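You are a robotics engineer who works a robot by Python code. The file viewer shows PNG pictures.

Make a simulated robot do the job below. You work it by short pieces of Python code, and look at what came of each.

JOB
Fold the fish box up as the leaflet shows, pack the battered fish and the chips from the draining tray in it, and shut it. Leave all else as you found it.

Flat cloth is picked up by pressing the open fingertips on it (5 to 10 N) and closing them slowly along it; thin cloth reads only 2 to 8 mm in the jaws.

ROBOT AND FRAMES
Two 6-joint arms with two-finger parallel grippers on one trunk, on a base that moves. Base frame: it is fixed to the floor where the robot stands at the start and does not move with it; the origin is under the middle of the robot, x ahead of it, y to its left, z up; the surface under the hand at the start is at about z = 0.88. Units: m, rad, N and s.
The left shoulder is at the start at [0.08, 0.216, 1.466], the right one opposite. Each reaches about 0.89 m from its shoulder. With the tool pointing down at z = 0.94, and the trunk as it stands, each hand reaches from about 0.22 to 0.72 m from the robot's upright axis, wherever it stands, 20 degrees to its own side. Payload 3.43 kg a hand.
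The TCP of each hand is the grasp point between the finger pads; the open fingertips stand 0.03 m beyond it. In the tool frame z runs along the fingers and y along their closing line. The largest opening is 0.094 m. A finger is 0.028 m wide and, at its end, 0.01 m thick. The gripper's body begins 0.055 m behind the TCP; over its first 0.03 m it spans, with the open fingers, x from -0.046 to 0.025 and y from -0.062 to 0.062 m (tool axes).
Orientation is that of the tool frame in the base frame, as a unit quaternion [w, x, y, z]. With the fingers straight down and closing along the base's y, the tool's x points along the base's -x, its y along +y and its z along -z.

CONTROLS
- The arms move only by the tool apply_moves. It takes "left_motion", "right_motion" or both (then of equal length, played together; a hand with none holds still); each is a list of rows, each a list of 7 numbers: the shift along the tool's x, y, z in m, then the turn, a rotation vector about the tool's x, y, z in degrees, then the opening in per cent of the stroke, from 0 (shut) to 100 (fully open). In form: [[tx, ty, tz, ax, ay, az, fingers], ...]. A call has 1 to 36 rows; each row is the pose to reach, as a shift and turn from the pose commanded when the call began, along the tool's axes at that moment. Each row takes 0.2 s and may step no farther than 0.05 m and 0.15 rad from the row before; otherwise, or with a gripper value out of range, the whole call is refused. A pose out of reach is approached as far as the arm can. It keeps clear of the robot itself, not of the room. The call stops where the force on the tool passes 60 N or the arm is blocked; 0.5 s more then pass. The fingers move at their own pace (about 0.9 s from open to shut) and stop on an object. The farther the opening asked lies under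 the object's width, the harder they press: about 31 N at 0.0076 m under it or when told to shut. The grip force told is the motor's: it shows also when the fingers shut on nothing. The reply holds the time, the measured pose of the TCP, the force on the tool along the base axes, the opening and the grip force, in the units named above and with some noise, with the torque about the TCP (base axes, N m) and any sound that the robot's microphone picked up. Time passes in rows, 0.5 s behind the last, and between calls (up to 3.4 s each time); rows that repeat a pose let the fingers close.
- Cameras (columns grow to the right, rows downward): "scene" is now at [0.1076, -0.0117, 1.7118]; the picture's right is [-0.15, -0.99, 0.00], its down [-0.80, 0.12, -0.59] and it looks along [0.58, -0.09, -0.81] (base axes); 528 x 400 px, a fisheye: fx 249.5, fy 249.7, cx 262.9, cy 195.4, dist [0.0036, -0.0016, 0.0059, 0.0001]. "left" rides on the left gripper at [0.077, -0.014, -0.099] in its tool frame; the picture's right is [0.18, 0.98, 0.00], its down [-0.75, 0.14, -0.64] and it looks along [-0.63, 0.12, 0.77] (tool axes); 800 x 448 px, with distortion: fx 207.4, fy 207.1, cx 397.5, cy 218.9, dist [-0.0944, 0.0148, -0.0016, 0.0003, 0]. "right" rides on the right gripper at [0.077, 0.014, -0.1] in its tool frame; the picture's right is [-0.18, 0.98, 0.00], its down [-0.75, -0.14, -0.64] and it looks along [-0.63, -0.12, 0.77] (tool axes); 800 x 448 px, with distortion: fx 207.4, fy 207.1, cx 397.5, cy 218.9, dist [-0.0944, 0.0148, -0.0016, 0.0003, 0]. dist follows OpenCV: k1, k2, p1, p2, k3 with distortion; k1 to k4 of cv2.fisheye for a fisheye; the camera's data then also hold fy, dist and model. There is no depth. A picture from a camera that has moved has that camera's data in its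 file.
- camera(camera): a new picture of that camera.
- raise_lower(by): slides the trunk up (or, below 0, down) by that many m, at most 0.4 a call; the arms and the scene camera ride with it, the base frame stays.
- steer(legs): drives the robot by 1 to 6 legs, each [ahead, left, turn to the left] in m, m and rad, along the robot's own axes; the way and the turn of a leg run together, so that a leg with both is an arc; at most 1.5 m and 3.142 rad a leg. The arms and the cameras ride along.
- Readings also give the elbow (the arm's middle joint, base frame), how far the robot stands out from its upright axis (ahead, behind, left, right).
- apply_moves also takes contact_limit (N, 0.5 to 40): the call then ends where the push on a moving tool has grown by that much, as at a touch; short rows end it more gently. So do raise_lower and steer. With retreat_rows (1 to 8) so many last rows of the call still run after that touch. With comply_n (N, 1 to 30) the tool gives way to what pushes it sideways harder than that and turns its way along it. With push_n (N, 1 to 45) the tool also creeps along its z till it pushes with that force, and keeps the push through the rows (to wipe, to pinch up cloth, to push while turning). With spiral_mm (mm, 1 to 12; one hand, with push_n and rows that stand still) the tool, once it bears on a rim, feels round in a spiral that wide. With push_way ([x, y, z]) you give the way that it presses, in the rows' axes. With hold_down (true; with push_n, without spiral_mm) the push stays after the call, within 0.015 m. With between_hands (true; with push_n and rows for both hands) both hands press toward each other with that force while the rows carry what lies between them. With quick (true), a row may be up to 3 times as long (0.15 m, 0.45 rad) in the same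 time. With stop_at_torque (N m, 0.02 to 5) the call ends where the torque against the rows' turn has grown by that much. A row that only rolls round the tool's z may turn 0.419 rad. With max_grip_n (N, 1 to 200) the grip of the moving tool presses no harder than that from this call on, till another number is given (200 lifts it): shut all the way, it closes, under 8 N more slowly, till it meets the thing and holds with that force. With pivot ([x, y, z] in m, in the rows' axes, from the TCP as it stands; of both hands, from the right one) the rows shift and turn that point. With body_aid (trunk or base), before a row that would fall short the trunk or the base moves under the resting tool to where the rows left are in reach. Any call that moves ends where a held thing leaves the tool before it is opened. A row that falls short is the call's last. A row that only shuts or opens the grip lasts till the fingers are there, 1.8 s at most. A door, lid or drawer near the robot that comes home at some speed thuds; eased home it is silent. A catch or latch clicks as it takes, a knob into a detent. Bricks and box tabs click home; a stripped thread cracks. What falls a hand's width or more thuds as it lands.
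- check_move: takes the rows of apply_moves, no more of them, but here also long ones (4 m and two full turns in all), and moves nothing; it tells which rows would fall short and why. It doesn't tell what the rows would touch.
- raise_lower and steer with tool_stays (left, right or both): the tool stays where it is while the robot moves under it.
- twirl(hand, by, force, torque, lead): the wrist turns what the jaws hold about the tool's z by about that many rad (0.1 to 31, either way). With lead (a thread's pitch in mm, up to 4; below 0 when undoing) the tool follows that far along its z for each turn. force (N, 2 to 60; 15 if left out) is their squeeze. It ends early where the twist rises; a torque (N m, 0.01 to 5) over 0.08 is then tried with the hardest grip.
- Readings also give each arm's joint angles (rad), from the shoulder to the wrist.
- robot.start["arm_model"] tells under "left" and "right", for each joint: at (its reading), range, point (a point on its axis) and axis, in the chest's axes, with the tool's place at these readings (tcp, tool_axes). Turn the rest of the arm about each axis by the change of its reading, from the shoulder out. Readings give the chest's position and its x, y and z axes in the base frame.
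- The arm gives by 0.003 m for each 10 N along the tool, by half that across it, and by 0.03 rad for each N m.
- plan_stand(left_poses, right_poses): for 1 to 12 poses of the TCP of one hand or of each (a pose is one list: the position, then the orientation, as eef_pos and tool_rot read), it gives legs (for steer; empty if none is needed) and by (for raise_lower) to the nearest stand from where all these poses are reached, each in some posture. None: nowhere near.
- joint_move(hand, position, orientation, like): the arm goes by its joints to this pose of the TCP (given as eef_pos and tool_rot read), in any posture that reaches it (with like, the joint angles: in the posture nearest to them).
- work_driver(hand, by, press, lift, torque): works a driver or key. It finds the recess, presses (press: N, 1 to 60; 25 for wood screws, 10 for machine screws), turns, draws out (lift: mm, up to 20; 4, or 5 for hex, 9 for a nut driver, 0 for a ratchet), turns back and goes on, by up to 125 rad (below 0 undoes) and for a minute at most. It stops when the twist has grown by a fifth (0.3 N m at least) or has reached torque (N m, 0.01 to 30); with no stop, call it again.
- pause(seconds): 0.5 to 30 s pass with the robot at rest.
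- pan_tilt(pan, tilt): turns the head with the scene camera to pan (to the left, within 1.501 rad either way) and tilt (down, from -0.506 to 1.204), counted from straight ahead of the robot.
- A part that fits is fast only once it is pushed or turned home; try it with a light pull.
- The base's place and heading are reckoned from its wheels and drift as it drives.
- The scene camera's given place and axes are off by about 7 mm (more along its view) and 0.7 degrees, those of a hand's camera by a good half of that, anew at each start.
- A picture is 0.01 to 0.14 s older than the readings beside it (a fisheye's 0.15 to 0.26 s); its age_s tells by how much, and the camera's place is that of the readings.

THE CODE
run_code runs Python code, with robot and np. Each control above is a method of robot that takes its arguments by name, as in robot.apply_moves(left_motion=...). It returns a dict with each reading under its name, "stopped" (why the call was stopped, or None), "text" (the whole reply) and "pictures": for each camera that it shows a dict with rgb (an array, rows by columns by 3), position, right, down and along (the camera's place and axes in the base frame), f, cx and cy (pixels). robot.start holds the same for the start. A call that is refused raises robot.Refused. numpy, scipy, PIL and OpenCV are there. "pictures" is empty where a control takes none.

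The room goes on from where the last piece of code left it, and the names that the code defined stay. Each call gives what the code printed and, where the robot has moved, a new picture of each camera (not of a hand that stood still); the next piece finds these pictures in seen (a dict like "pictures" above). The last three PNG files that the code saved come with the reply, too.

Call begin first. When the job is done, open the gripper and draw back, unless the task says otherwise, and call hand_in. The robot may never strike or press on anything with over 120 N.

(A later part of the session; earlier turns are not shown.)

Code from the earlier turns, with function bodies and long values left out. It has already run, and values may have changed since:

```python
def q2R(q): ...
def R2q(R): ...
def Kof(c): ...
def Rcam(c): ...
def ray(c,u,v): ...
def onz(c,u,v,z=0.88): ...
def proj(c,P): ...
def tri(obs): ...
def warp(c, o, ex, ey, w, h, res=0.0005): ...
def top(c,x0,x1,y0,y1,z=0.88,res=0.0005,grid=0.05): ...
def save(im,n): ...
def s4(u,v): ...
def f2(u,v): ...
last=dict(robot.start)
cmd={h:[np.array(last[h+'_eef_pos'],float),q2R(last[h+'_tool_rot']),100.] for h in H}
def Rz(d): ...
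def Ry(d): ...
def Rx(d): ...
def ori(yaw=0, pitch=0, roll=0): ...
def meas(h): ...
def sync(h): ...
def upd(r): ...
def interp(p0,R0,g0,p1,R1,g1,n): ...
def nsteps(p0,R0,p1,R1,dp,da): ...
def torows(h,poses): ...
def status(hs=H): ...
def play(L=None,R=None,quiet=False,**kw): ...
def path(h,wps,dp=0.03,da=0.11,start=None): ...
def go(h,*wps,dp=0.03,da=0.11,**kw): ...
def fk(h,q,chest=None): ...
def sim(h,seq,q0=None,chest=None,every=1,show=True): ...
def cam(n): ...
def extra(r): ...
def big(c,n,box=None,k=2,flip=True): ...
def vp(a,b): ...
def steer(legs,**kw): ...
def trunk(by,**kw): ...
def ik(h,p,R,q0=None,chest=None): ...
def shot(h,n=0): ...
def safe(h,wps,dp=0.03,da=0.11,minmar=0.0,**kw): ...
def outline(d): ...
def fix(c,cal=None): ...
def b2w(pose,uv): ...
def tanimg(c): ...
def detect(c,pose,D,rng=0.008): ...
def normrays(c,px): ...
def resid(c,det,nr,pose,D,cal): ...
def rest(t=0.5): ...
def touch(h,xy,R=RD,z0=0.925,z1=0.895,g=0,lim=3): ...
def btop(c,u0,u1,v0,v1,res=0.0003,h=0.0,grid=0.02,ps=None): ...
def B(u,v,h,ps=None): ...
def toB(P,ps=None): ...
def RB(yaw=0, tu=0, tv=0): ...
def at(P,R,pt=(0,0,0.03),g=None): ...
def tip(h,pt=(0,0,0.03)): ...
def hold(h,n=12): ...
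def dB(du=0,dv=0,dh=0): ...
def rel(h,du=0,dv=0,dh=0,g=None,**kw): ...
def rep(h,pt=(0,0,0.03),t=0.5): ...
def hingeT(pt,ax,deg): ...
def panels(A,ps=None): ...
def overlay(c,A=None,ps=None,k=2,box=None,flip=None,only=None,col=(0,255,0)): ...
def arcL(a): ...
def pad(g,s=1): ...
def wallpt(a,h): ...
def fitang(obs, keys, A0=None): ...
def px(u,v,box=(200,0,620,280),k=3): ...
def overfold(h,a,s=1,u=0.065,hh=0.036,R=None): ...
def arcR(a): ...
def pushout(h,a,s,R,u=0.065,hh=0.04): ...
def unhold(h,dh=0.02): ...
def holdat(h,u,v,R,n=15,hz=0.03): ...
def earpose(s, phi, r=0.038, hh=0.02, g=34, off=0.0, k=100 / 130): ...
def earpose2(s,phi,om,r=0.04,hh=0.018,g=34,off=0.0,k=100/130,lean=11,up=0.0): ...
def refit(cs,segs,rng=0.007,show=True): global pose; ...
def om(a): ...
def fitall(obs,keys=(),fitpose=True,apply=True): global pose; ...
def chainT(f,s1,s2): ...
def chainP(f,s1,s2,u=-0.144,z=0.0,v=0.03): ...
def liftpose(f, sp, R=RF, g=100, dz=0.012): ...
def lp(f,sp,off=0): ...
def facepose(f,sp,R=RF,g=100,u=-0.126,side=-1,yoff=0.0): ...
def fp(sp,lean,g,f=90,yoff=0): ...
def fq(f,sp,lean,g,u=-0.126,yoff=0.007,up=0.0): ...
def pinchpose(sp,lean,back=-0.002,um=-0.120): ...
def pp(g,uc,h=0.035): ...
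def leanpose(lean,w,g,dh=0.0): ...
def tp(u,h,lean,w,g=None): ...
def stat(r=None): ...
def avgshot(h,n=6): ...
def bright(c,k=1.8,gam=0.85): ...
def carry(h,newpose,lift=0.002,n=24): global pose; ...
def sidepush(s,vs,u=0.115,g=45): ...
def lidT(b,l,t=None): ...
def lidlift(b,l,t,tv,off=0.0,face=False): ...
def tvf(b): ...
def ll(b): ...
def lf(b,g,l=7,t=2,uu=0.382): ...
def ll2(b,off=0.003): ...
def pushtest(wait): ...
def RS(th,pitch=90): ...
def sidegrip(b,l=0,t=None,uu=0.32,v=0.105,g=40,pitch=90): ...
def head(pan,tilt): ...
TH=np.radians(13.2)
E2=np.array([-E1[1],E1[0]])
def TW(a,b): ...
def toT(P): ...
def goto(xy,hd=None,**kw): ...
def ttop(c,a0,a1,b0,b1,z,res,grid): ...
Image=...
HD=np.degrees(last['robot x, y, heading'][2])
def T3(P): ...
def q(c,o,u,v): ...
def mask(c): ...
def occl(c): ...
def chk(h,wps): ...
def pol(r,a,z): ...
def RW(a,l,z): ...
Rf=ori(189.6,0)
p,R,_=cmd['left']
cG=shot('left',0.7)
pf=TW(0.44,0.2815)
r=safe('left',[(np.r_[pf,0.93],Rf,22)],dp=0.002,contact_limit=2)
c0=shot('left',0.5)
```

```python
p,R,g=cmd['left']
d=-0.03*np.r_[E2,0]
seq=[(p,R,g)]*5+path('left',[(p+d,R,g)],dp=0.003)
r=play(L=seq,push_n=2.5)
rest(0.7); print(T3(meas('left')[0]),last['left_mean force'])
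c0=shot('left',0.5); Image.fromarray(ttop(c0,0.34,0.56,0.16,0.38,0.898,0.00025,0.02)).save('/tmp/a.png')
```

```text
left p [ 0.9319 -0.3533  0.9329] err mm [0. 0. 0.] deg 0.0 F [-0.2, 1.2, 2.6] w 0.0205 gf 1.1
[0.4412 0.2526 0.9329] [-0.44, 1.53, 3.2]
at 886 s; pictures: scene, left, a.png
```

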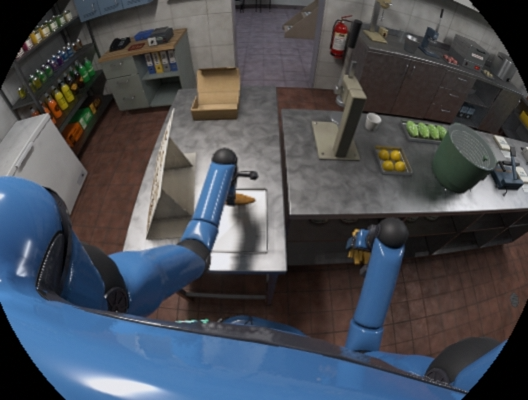

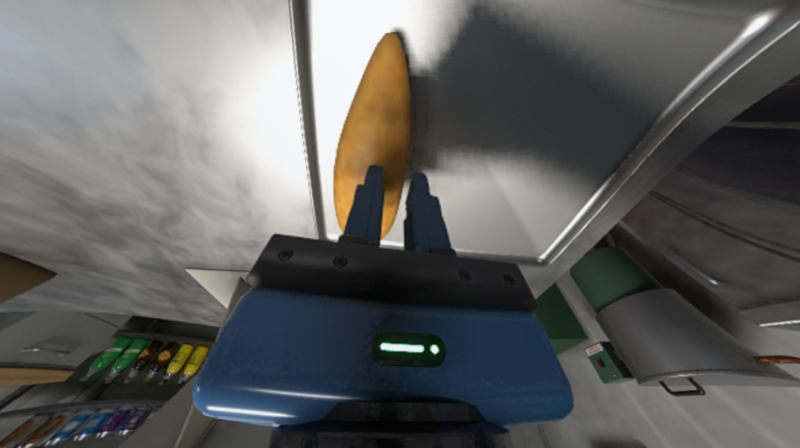

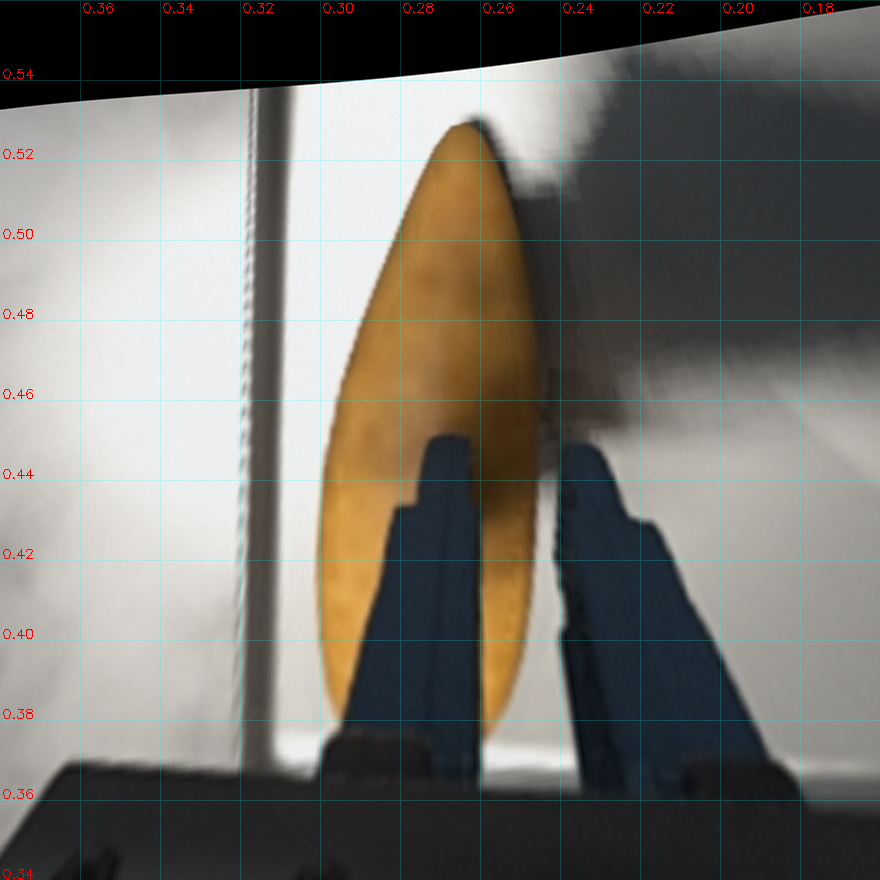

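```python
p,R,g=cmd['left']
d=-0.022*np.r_[E2,0]
seq=[(p,R,g)]*6+path('left',[(p+d,R,g)],dp=0.002)
r=play(L=seq,push_n=3.5)
rest(0.7); print(T3(meas('left')[0]),last['left_mean force'])
c0=shot('left',0.5); Image.fromarray(ttop(c0,0.34,0.56,0.16,0.38,0.898,0.00025,0.02)).save('/tmp/a.png')
```

```text
left p [ 0.9359 -0.3755  0.9337] err mm [0. 0. 0.] deg 0.0 F [-0.9, 1.5, 2.7] w 0.0205 gf 0.9
[0.4401 0.23   0.9336] [-0.31, 2.02, 3.03]
at 891 s; pictures: scene, left, a.png
```

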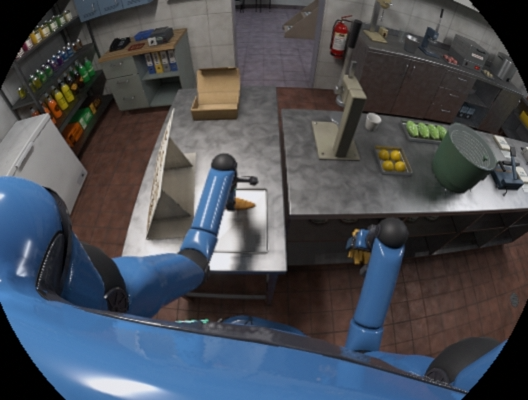

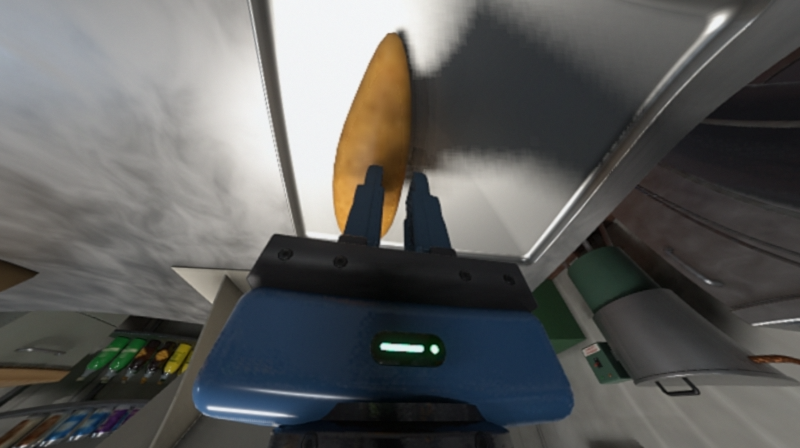

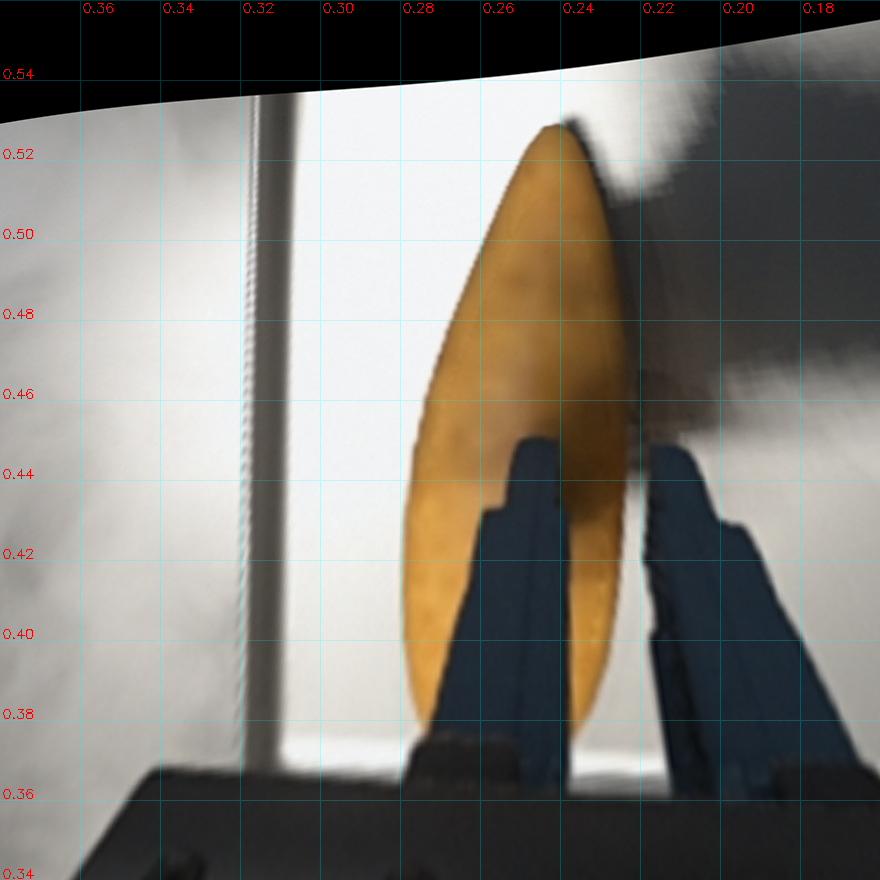

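```python
p,R,g=cmd['left']
Rf=ori(187.8,0); pf=TW(0.441,0.2495)
safe('left',[(p+[0,0,0.02],R,g),(np.r_[pf,0.956],Rf,80)],dp=0.006); 
cG=shot('left',1.0)
Image.fromarray(ttop(cG,0.34,0.56,0.14,0.36,0.896,0.00025,0.02)).save('/tmp/a.png')
print(T3(meas('left')[0]))
```

```text
left p [ 0.9325 -0.357   0.954 ] err mm [ 0.1 -0.6 -2. ] deg 0.4 F [-0.2, -1.2, 0.0] w 0.0756 gf 0.1
[0.441  0.2487 0.954 ]
at 894 s; pictures: scene, left, a.png
```

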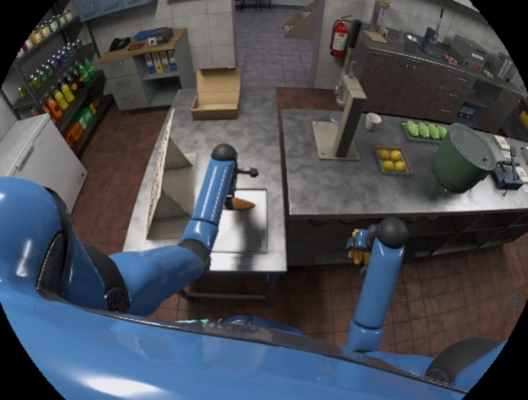

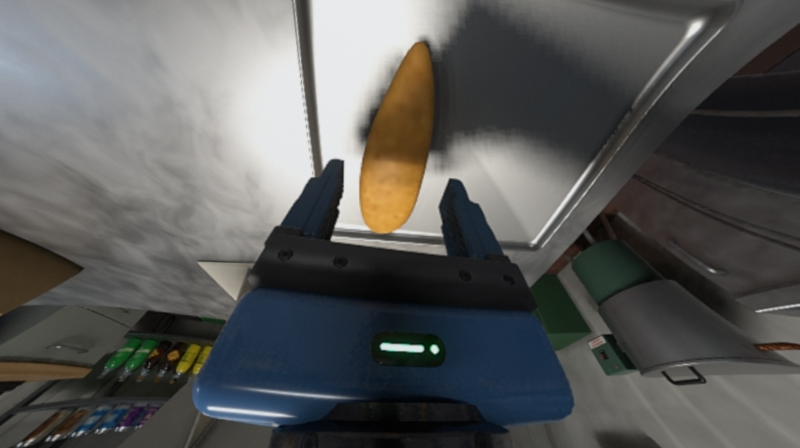

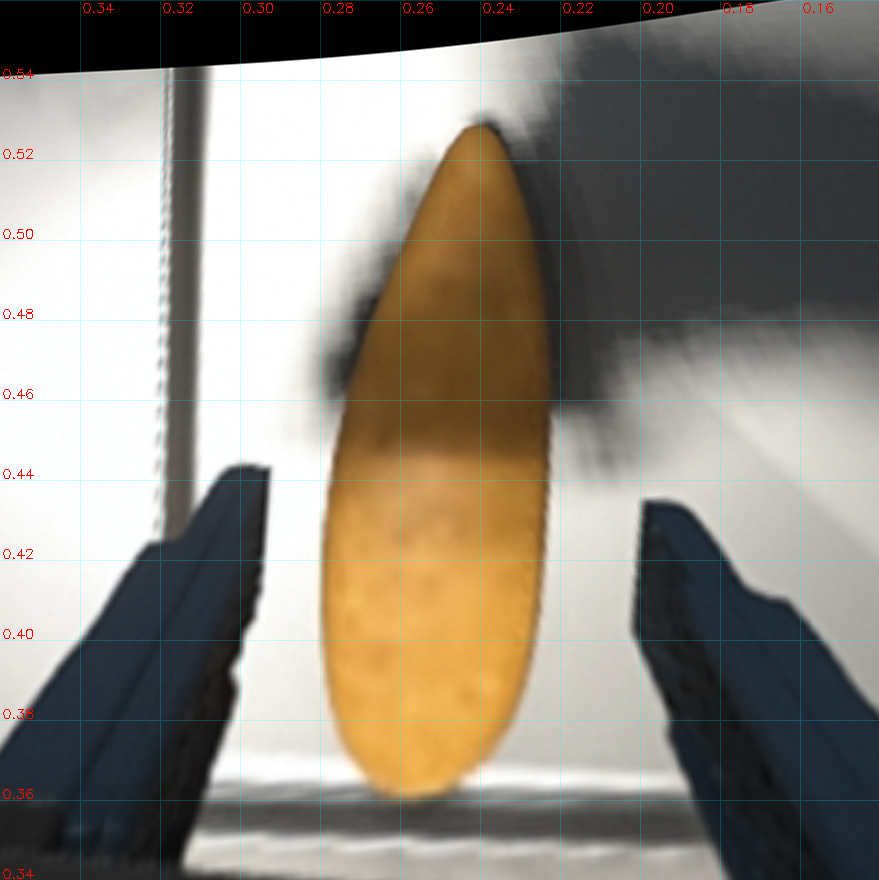

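```python
pf=TW(0.441,0.250)
r=safe('left',[(np.r_[pf,0.9165],Rf,80)],dp=0.004,contact_limit=3)
c0=shot('left',1.0); print(T3(meas('left')[0]),last['left_mean force'])
```

```text
left p [ 0.933  -0.3566  0.9148] err mm [ 0.7 -0.7 -1.7] deg 0.4 F [-0.8, -0.2, 0.1] w 0.0756 gf 0.0
[0.4415 0.249  0.9149] [0.24, -0.09, -0.15]
at 897 s; pictures: scene, left
```

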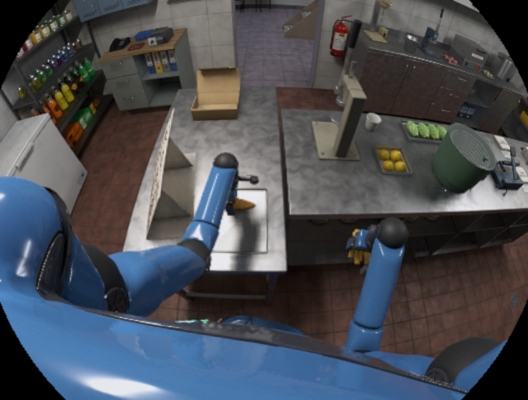

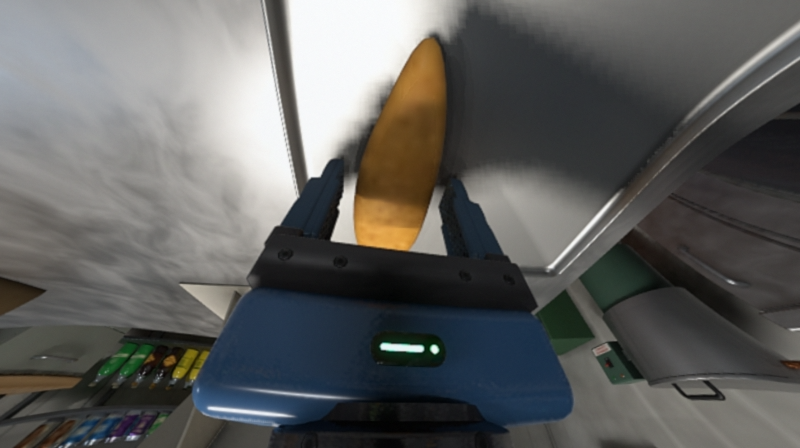

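```python
p,R,_=cmd['left']; p=p+[0,0,0.001]
r=play(L=[(p,R,0)]*3,max_grip_n=8)
c1=shot('left',1.0); print(last['left_width'],last['left_finger_force'],last['left_mean force'],meas('left')[0])
r=go('left',(p+[0,0,0.014],R,0),dp=0.003)
c2=shot('left',3); print(last['left_width'],last['left_finger_force'],last['left_mean force'],last['left_ft_torque'])
for c,n in ((c1,'b'),(c2,'c')): big(c,f'/tmp/{n}.png',(230,0,590,300),2.5,False)
```

```text
left p [ 0.9325 -0.3564  0.9154] err mm [ 0.2 -0.5 -2.1] deg 0.5 F [0.3, 0.4, 0.7] w 0.0634 gf 0.0
0.0539 4.5 [0.05, -0.03, 0.7] [ 0.9325 -0.3569  0.9157]
  left p [ 0.9314 -0.3565  0.9286] err mm [-0.9 -0.6 -2.9] deg 0.6 F [0.2, -0.9, -0.2] w 0.0539 gf 4.9
0.0539 4.9 [-0.01, 0.05, -0.97] [0.0, 0.0, -0.01]
at 904 s; pictures: scene, left, b.png, c.png
```

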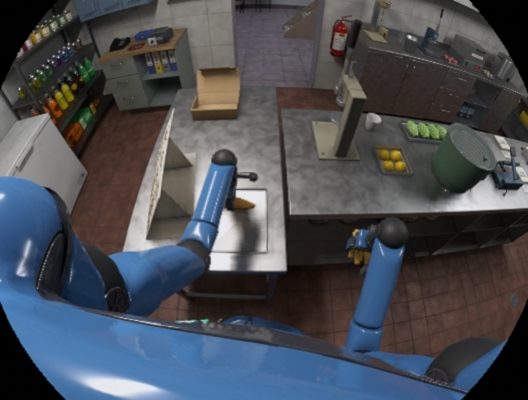

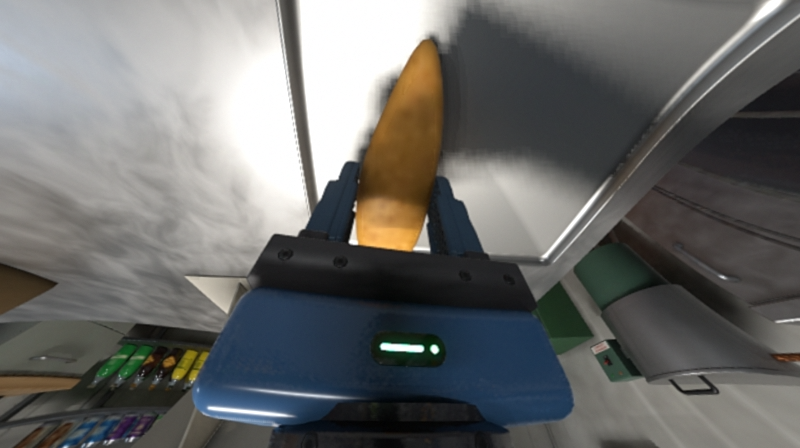

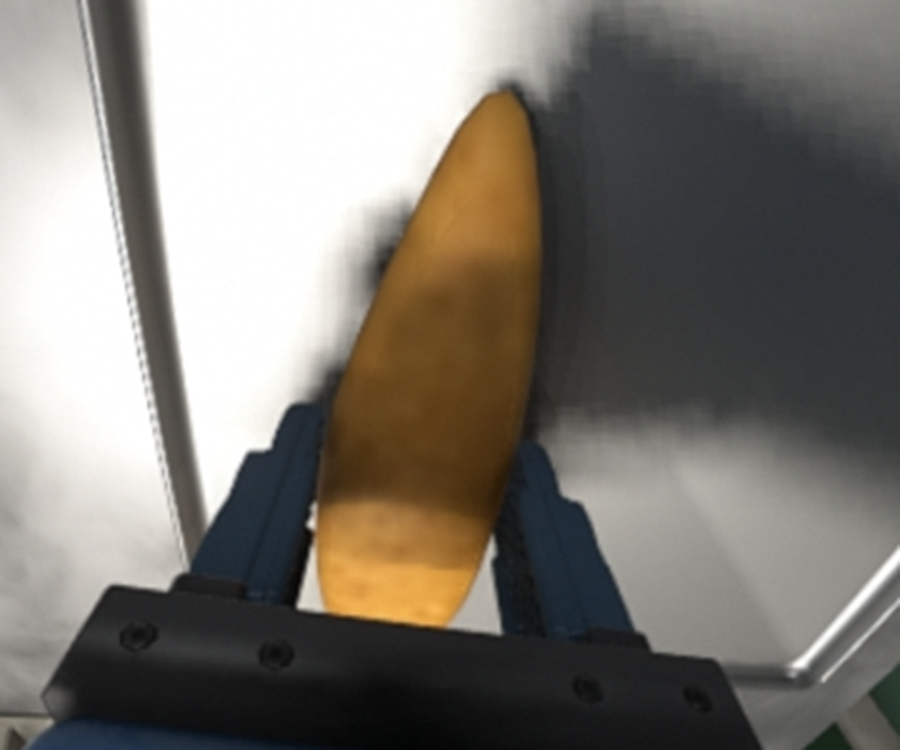

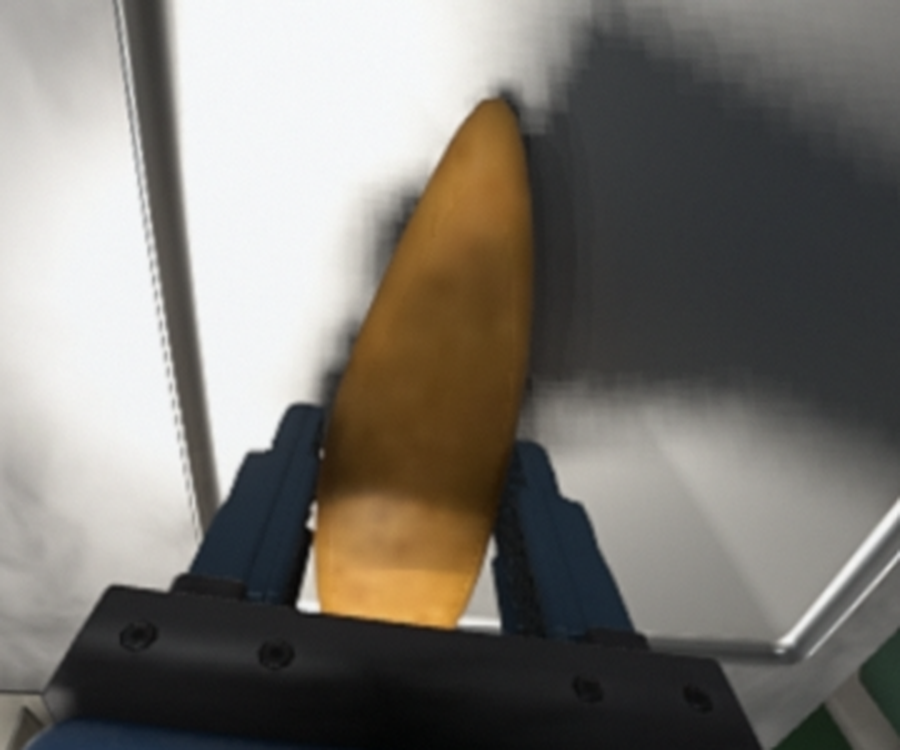

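```python
r=go('left',(p+[0,0,0.045],R,0),dp=0.004)
c3=shot('left',0.5); print(last['left_width'],last['left_finger_force'],last['left_mean force'],last['left_ft_torque'])
c4=shot('left',5); print(last['left_width'],last['left_finger_force'],last['left_mean force'],last['left_ft_torque'])
for c,n in ((c3,'a'),(c4,'b')): big(c,f'/tmp/{n}.png',(230,0,590,300),2.5,False)
cr=shot('right'); big(cr,'/tmp/c.png',(560,0,800,224),4,True)
```

```text
left p [ 0.9315 -0.357   0.9615] err mm [-0.8 -1.1 -1. ] deg 0.6 F [-0.5, 0.5, -0.4] w 0.0539 gf 4.4
0.0539 4.7 [-0.11, -0.12, -0.83] [0.0, -0.01, 0.02]
0.0533 7.6 [-0.05, -0.05, -1.04] [-0.02, -0.02, 0.0]
at 911 s; pictures: scene, left, a.png, b.png, c.png
```

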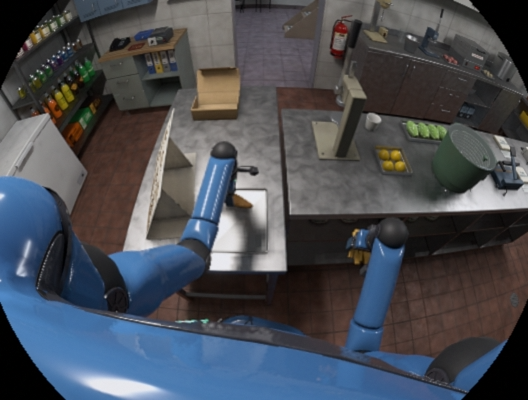

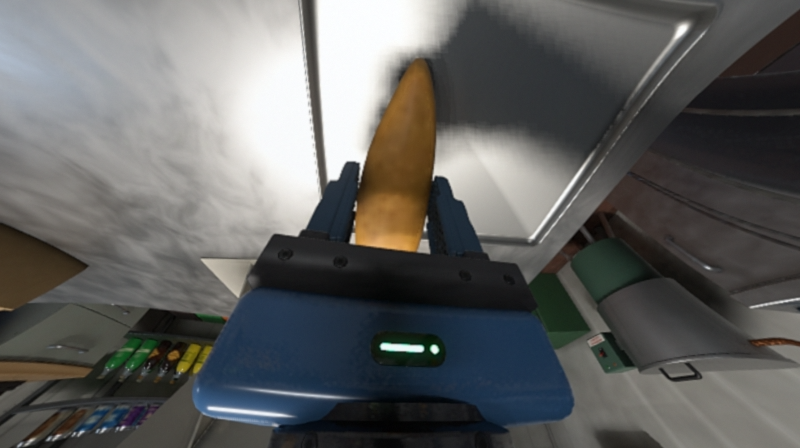

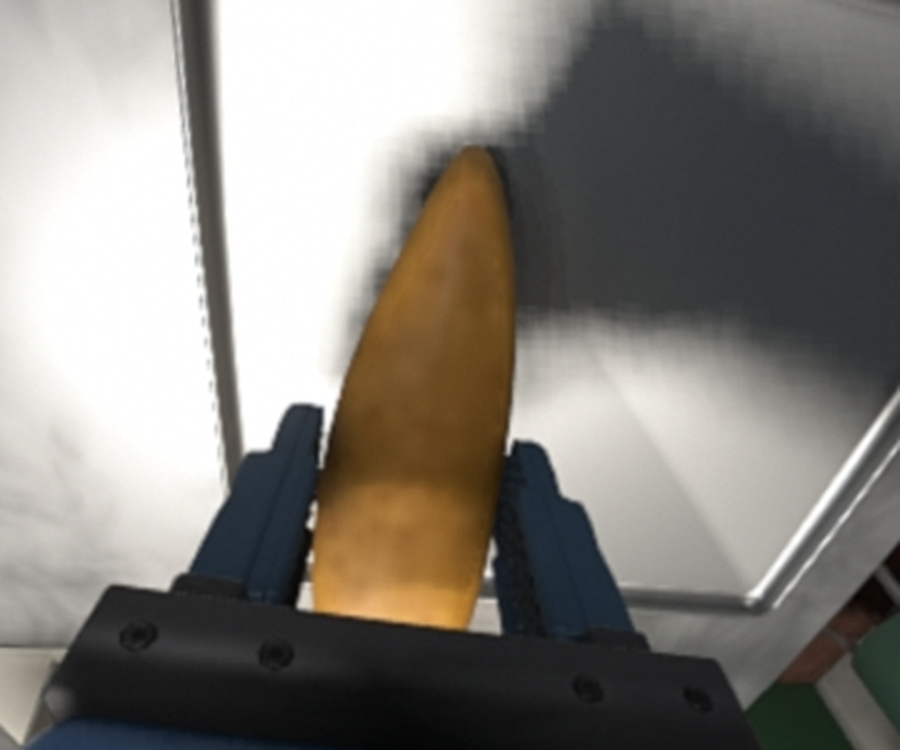

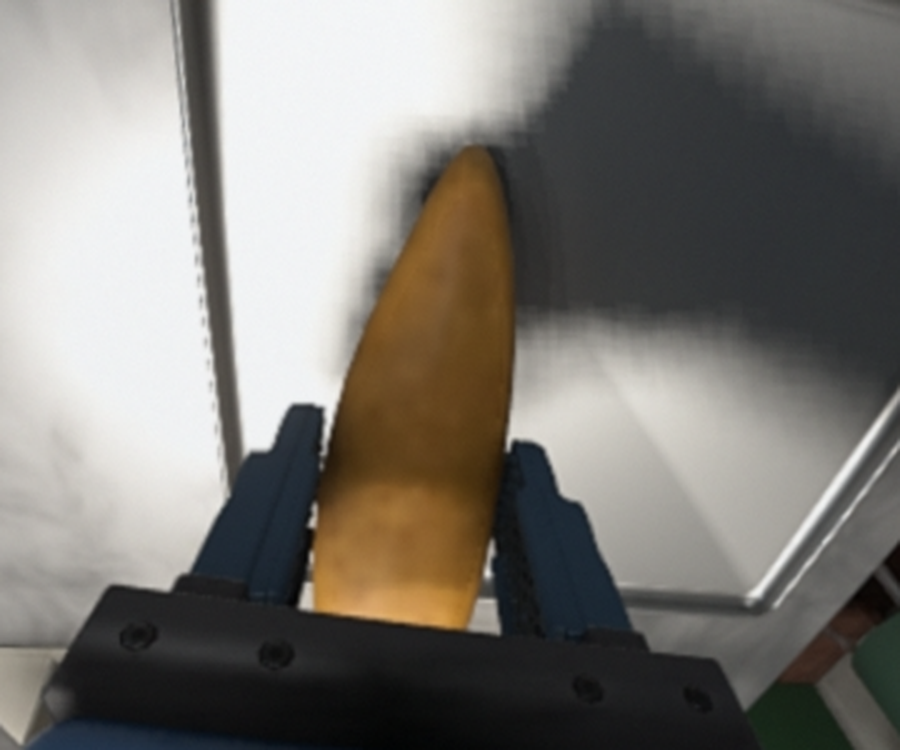

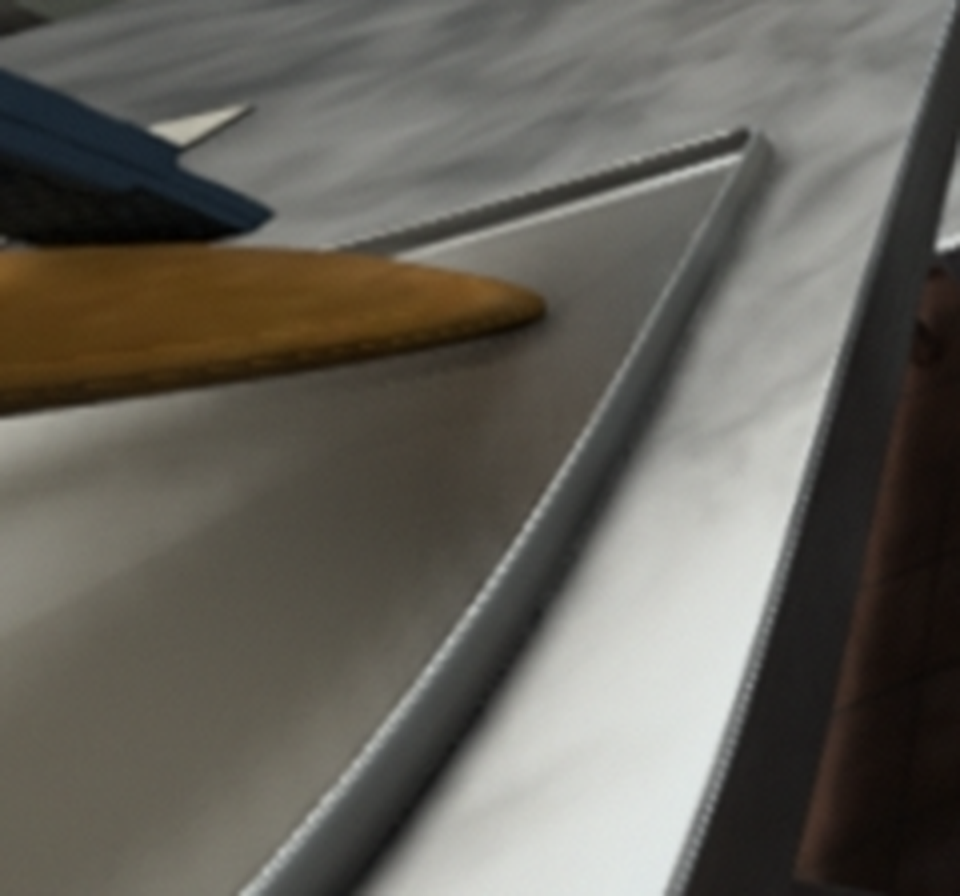

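```python
r=go('left',(p+[0,0,0.0],R,0),dp=0.003,contact_limit=4)
rest(0.5); print(meas('left')[0],last['left_mean force'])
p1,R1,_=cmd['left']
play(L=[(p1,R1,76)]*5)
cG=shot('left',1.0)
Image.fromarray(ttop(cG,0.34,0.56,0.14,0.36,0.896,0.00025,0.02)).save('/tmp/a.png')
print(T3(meas('left')[0]))
```

```text
> stopped in row 15 (left hand): the force on the tool changed by as much as was asked; the commanded pose now lies on the row's line, as far along as the tool got
STOPPED stopped in row 15 (left hand): the force on the tool changed by as much as was asked; the commanded pose now lies on the row's line, as far along as the tool got
  left p [ 0.9313 -0.3558  0.9153] err mm [0. 0. 0.] deg 0.0 F [0.0, 0.2, -1.3] w 0.053 gf 7.3
[ 0.9313 -0.3559  0.9153] [-0.07, 0.2, -1.25]
  left p [ 0.9316 -0.3562  0.9156] err mm [ 0.3 -0.4  0.3] deg 0.0 F [-0.1, 0.0, 0.0] w 0.071 gf 0.1
[0.4403 0.25   0.9156]
at 918 s; pictures: scene, left, a.png
```

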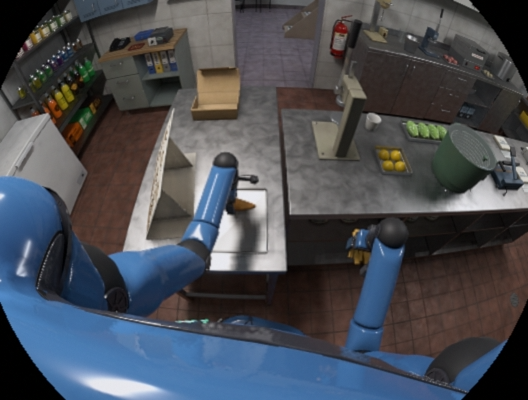

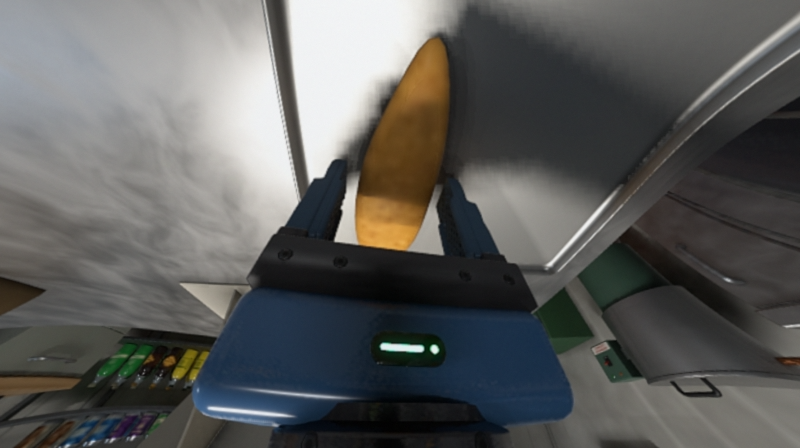

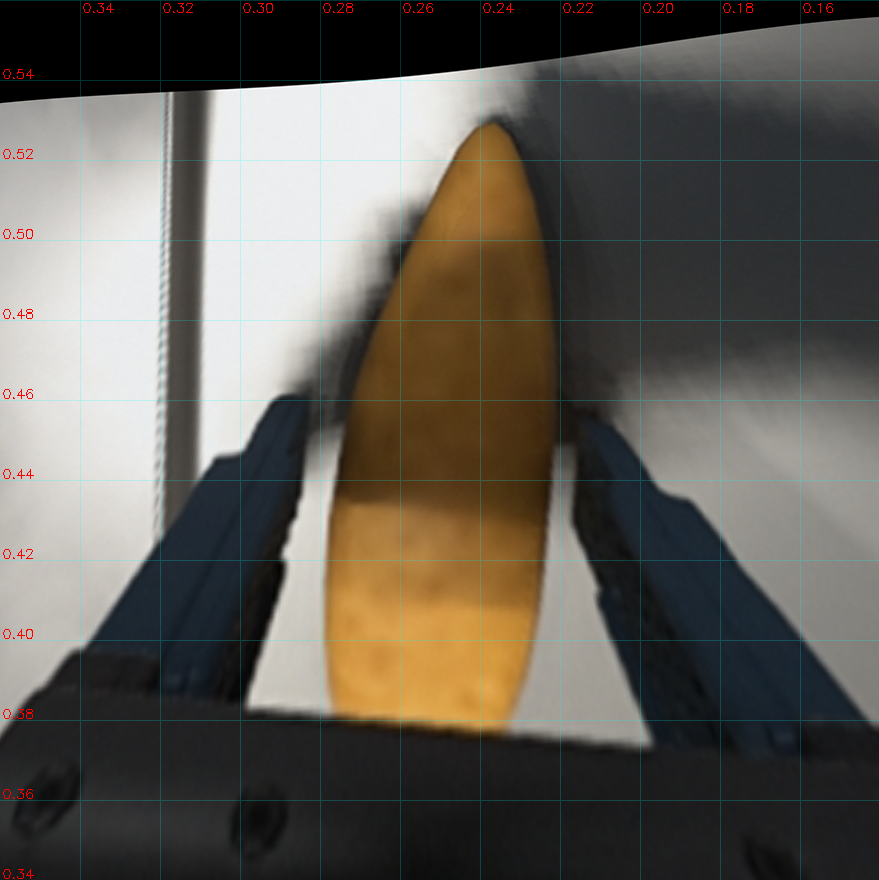

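```python
Rf=ori(186.5,0); p=np.r_[TW(0.4525,0.2475),0.9175]
safe('left',[(p,Rf,76)],dp=0.004); rest(0.5); print(T3(meas('left')[0]))
r=play(L=[(p,Rf,0)]*3,max_grip_n=10)
c1=shot('left',2.0); print(last['left_width'],last['left_finger_force'],last['left_mean force'],meas('left')[0])
r=go('left',(p+[0,0,0.035],Rf,0),dp=0.004)
c2=shot('left',3); print(last['left_width'],last['left_finger_force'],last['left_mean force'],last['left_ft_torque'])
for c,n in ((c1,'b'),(c2,'c')): big(c,f'/tmp/{n}.png',(230,0,590,300),2.5,False)
```

```text
left p [ 0.9456 -0.3576  0.9173] err mm [ 1.6 -1.9 -0.2] deg 0.4 F [0.2, 0.5, 0.3] w 0.071 gf 0.1
[0.4533 0.2454 0.9172]
  left p [ 0.9456 -0.3573  0.9175] err mm [ 1.6 -1.6  0. ] deg 0.4 F [-0.6, 0.2, 0.2] w 0.0509 gf 8.5
0.0508 8.1 [-0.25, -0.59, 0.89] [ 0.9457 -0.3572  0.9175]
  left p [ 0.945  -0.3558  0.954 ] err mm [ 1.  -0.1  1.5] deg 0.3 F [-0.8, 0.5, -2.2] w 0.0508 gf 8.8
0.0508 8.2 [-0.03, 0.01, -1.17] [-0.01, -0.03, 0.0]
at 929 s; pictures: scene, left, b.png, c.png
```

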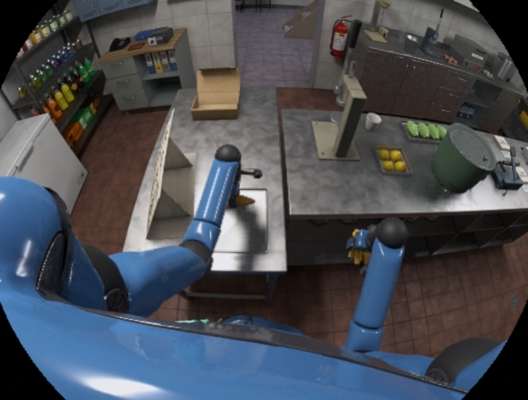

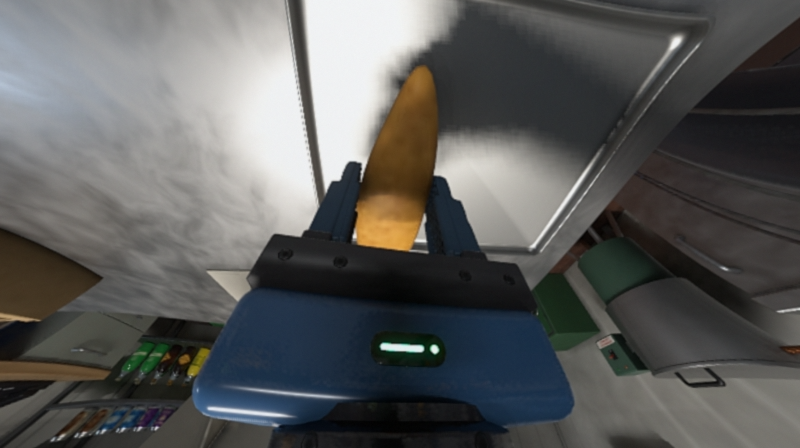

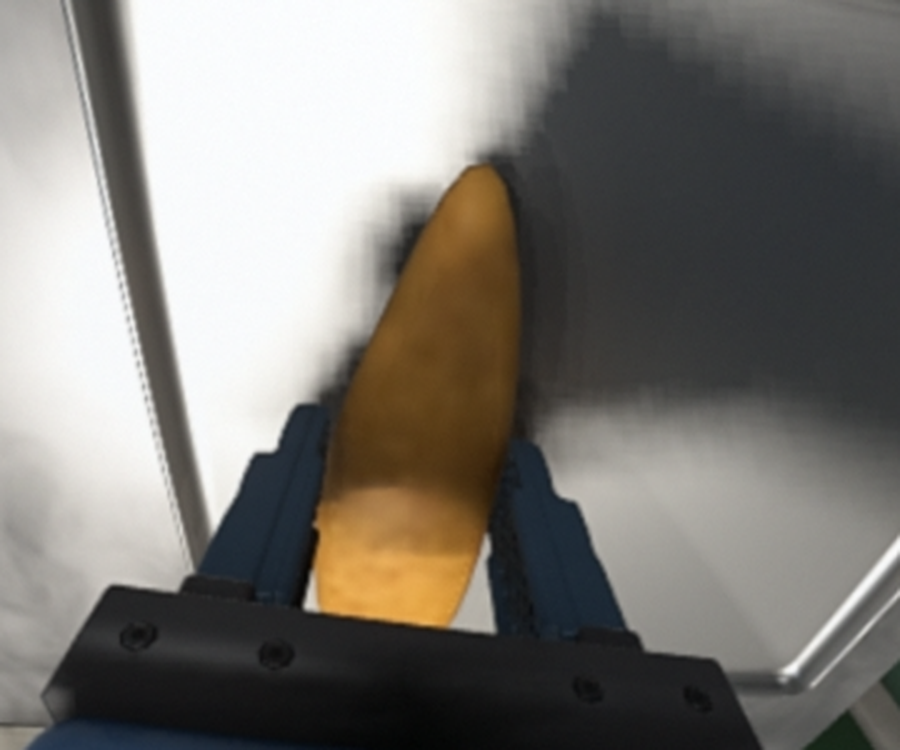

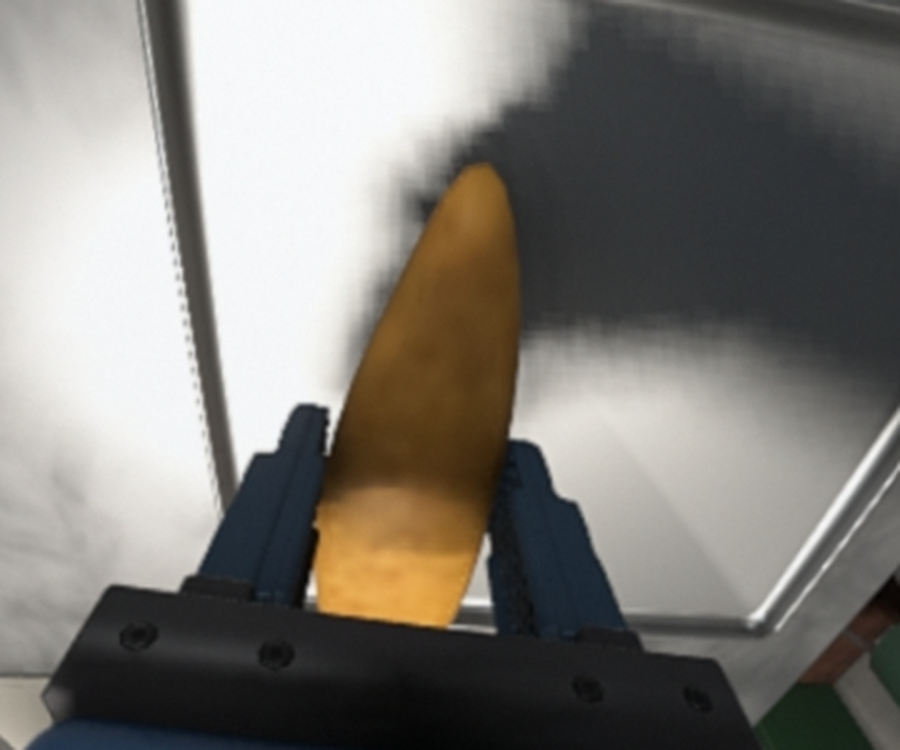

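```python
w=[(np.r_[p[:2],0.99],Rf,0),(np.r_[TW(0.45,0.18),1.0],ori(135,4),0),(RW(0.44,0.21,1.03),ori(HD,15),0)]
sim('left',path('left',w)); chk('left',w)
safe('left',w,dp=0.012,da=0.06)
c1=shot('left',0.5); c2=shot('left',10); print(last['left_width'],last['left_finger_force'],last['left_mean force'],last['right_width'],last['right_finger_force'])
cFish0=c2; cChip0=shot('right')
for c,n in ((c1,'b'),(c2,'c')): big(c,f'/tmp/{n}.png',(230,0,590,300),2.5,False)
print(last['stands out'])
```

```text
left rows 19 worst margin,row,joint (0.09, 10, 5) err 0.0000 jump 0.10 q end [-0.02 -0.07  0.    2.16 -0.01 -1.82  0.02]
every row is in reach
  left p [ 0.9715 -0.4804  1.0311] err mm [ 0.3 -1.2  1.1] deg 0.4 F [0.4, 0.4, -2.4] w 0.0508 gf 8.5
0.0508 8.8 [-0.05, -0.08, -1.43] 0.0712 6.3
[0.468, 0.408, 0.351, 0.373]
at 947 s; pictures: scene, left, b.png, c.png
```

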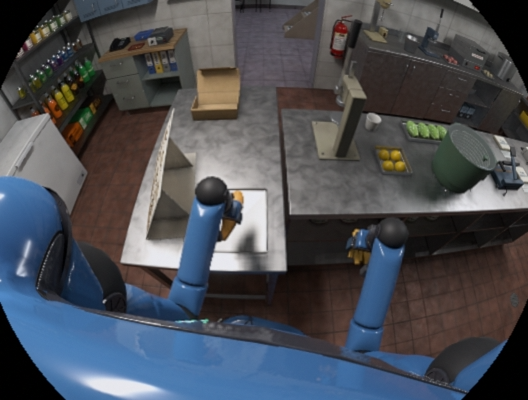

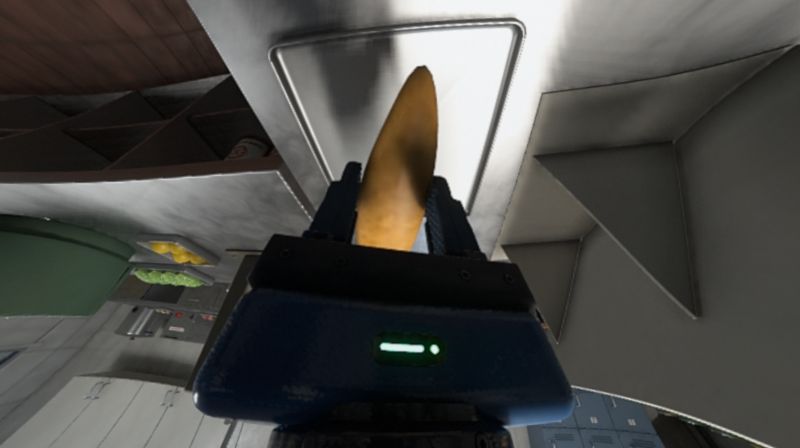

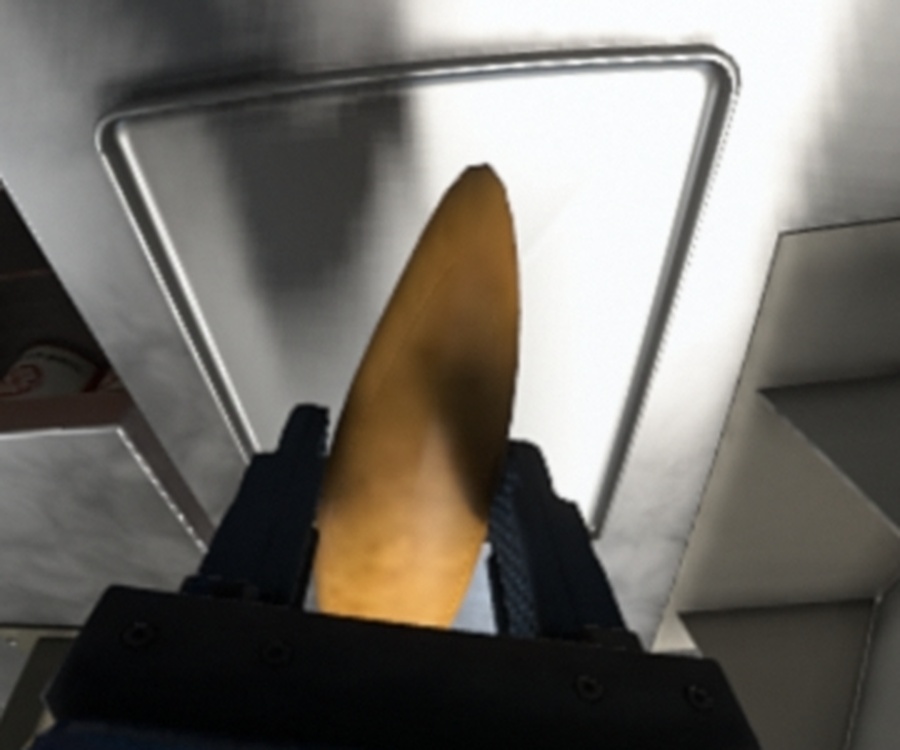

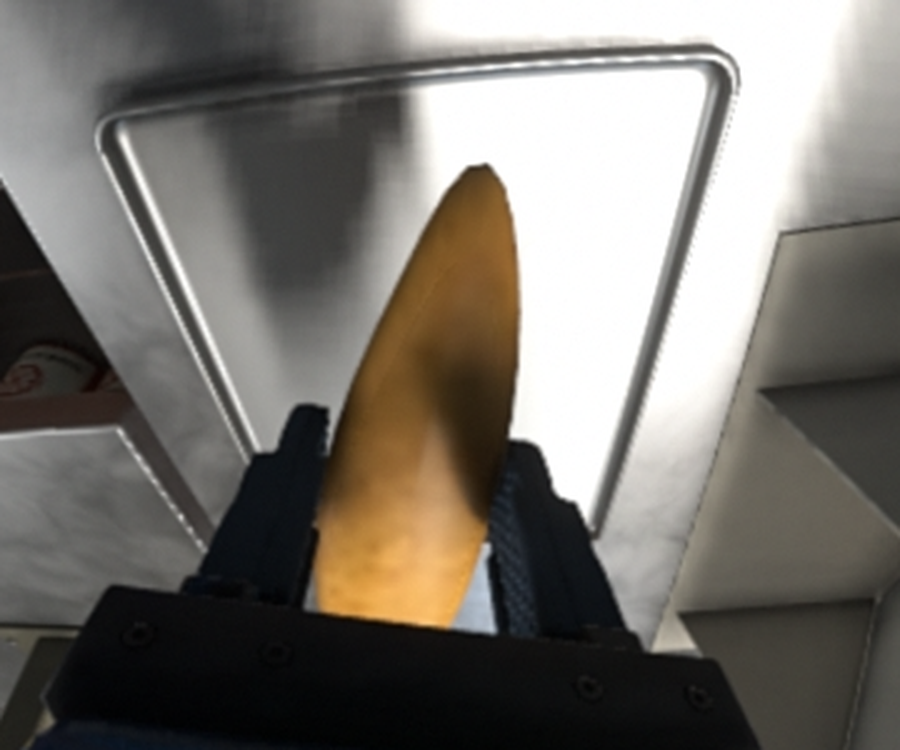

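```python
x,y,h=last['robot x, y, heading']
print(TH)
th=np.radians(13.2)
steer([[0,0,float(th-h)]])
print(toT(last['robot x, y, heading']),np.degrees(last['robot x, y, heading'][2]))
c=head(0,1.0)
print(last['left_width'],last['right_width'])
```

```text
0.2303834612632515
 None [1.1549, -0.9291, 0.24] [0.468, 0.364, 0.35, 0.333]
  left p [ 1.5282 -0.6226  1.0302] err mm [0. 0. 0.] deg 0.0 F [0.9, -0.2, -2.3] w 0.0508 gf 8.6
  right p [ 1.6306 -1.0296  1.0306] err mm [0. 0. 0.] deg 0.0 F [0.0, -0.3, -1.5] w 0.0712 gf 5.8
[ 0.5269 -0.3589] 13.750987083139757
0.0508 0.0712
at 953 s; pictures: scene, right, left
```

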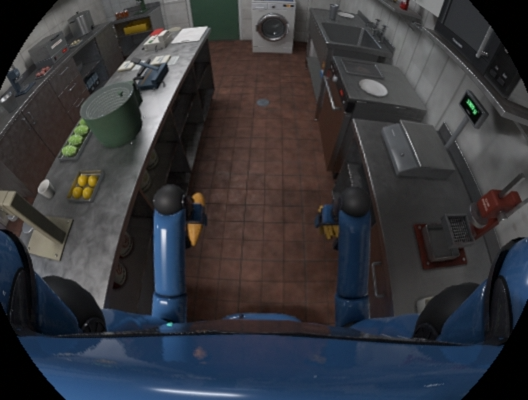

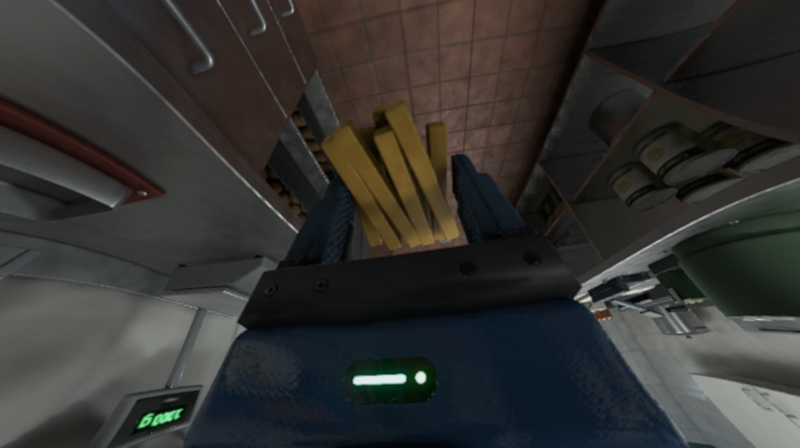

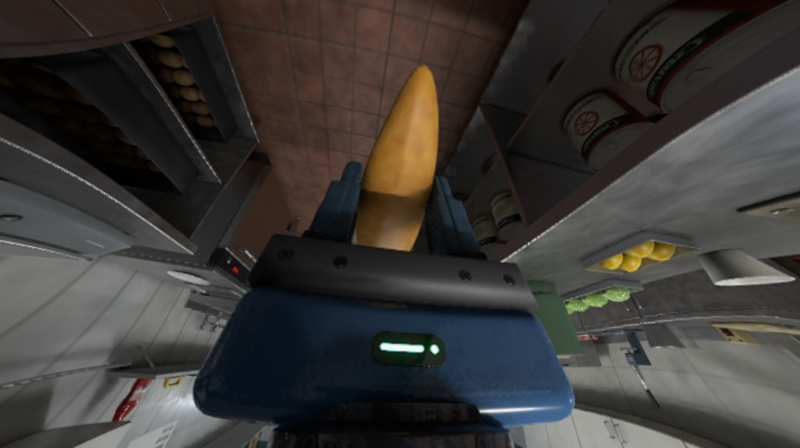

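```python
goto(TW(0.50,-0.40))
goto(TW(-0.05,-0.405))
print(last['left_width'],last['right_width'])
c=head(1.2,1.0); Image.fromarray(c['rgb']).resize((1056,800),Image.LANCZOS).save('/tmp/a.png')
```

```text
None [1.1327, -0.9767, 0.242] [0.467, 0.37, 0.346, 0.363]
  left p [ 1.5111 -0.6722  1.0326] err mm [0. 0. 0.] deg 0.0 F [-0.5, -1.3, -0.7] w 0.0508 gf 9.1
  right p [ 1.6124 -1.0806  1.0305] err mm [0. 0. 0.] deg 0.0 F [-0.9, 0.0, -0.4] w 0.0712 gf 6.1
table frame [ 0.4944 -0.4002] 0.6655786421659222
 None [0.6016, -1.1122, 0.252] [0.467, 0.397, 0.35, 0.363]
  left p [ 0.9695 -0.7986  1.0319] err mm [0. 0. 0.] deg 0.0 F [-0.8, 0.2, -0.9] w 0.0508 gf 8.2
  right p [ 1.0739 -1.2053  1.0308] err mm [0. 0. 0.] deg 0.0 F [-0.8, -0.1, -1.5] w 0.0712 gf 5.3
table frame [-0.0536 -0.4108] 1.238536437296746
0.0508 0.0712
at 960 s; pictures: scene, right, left, a.png
```

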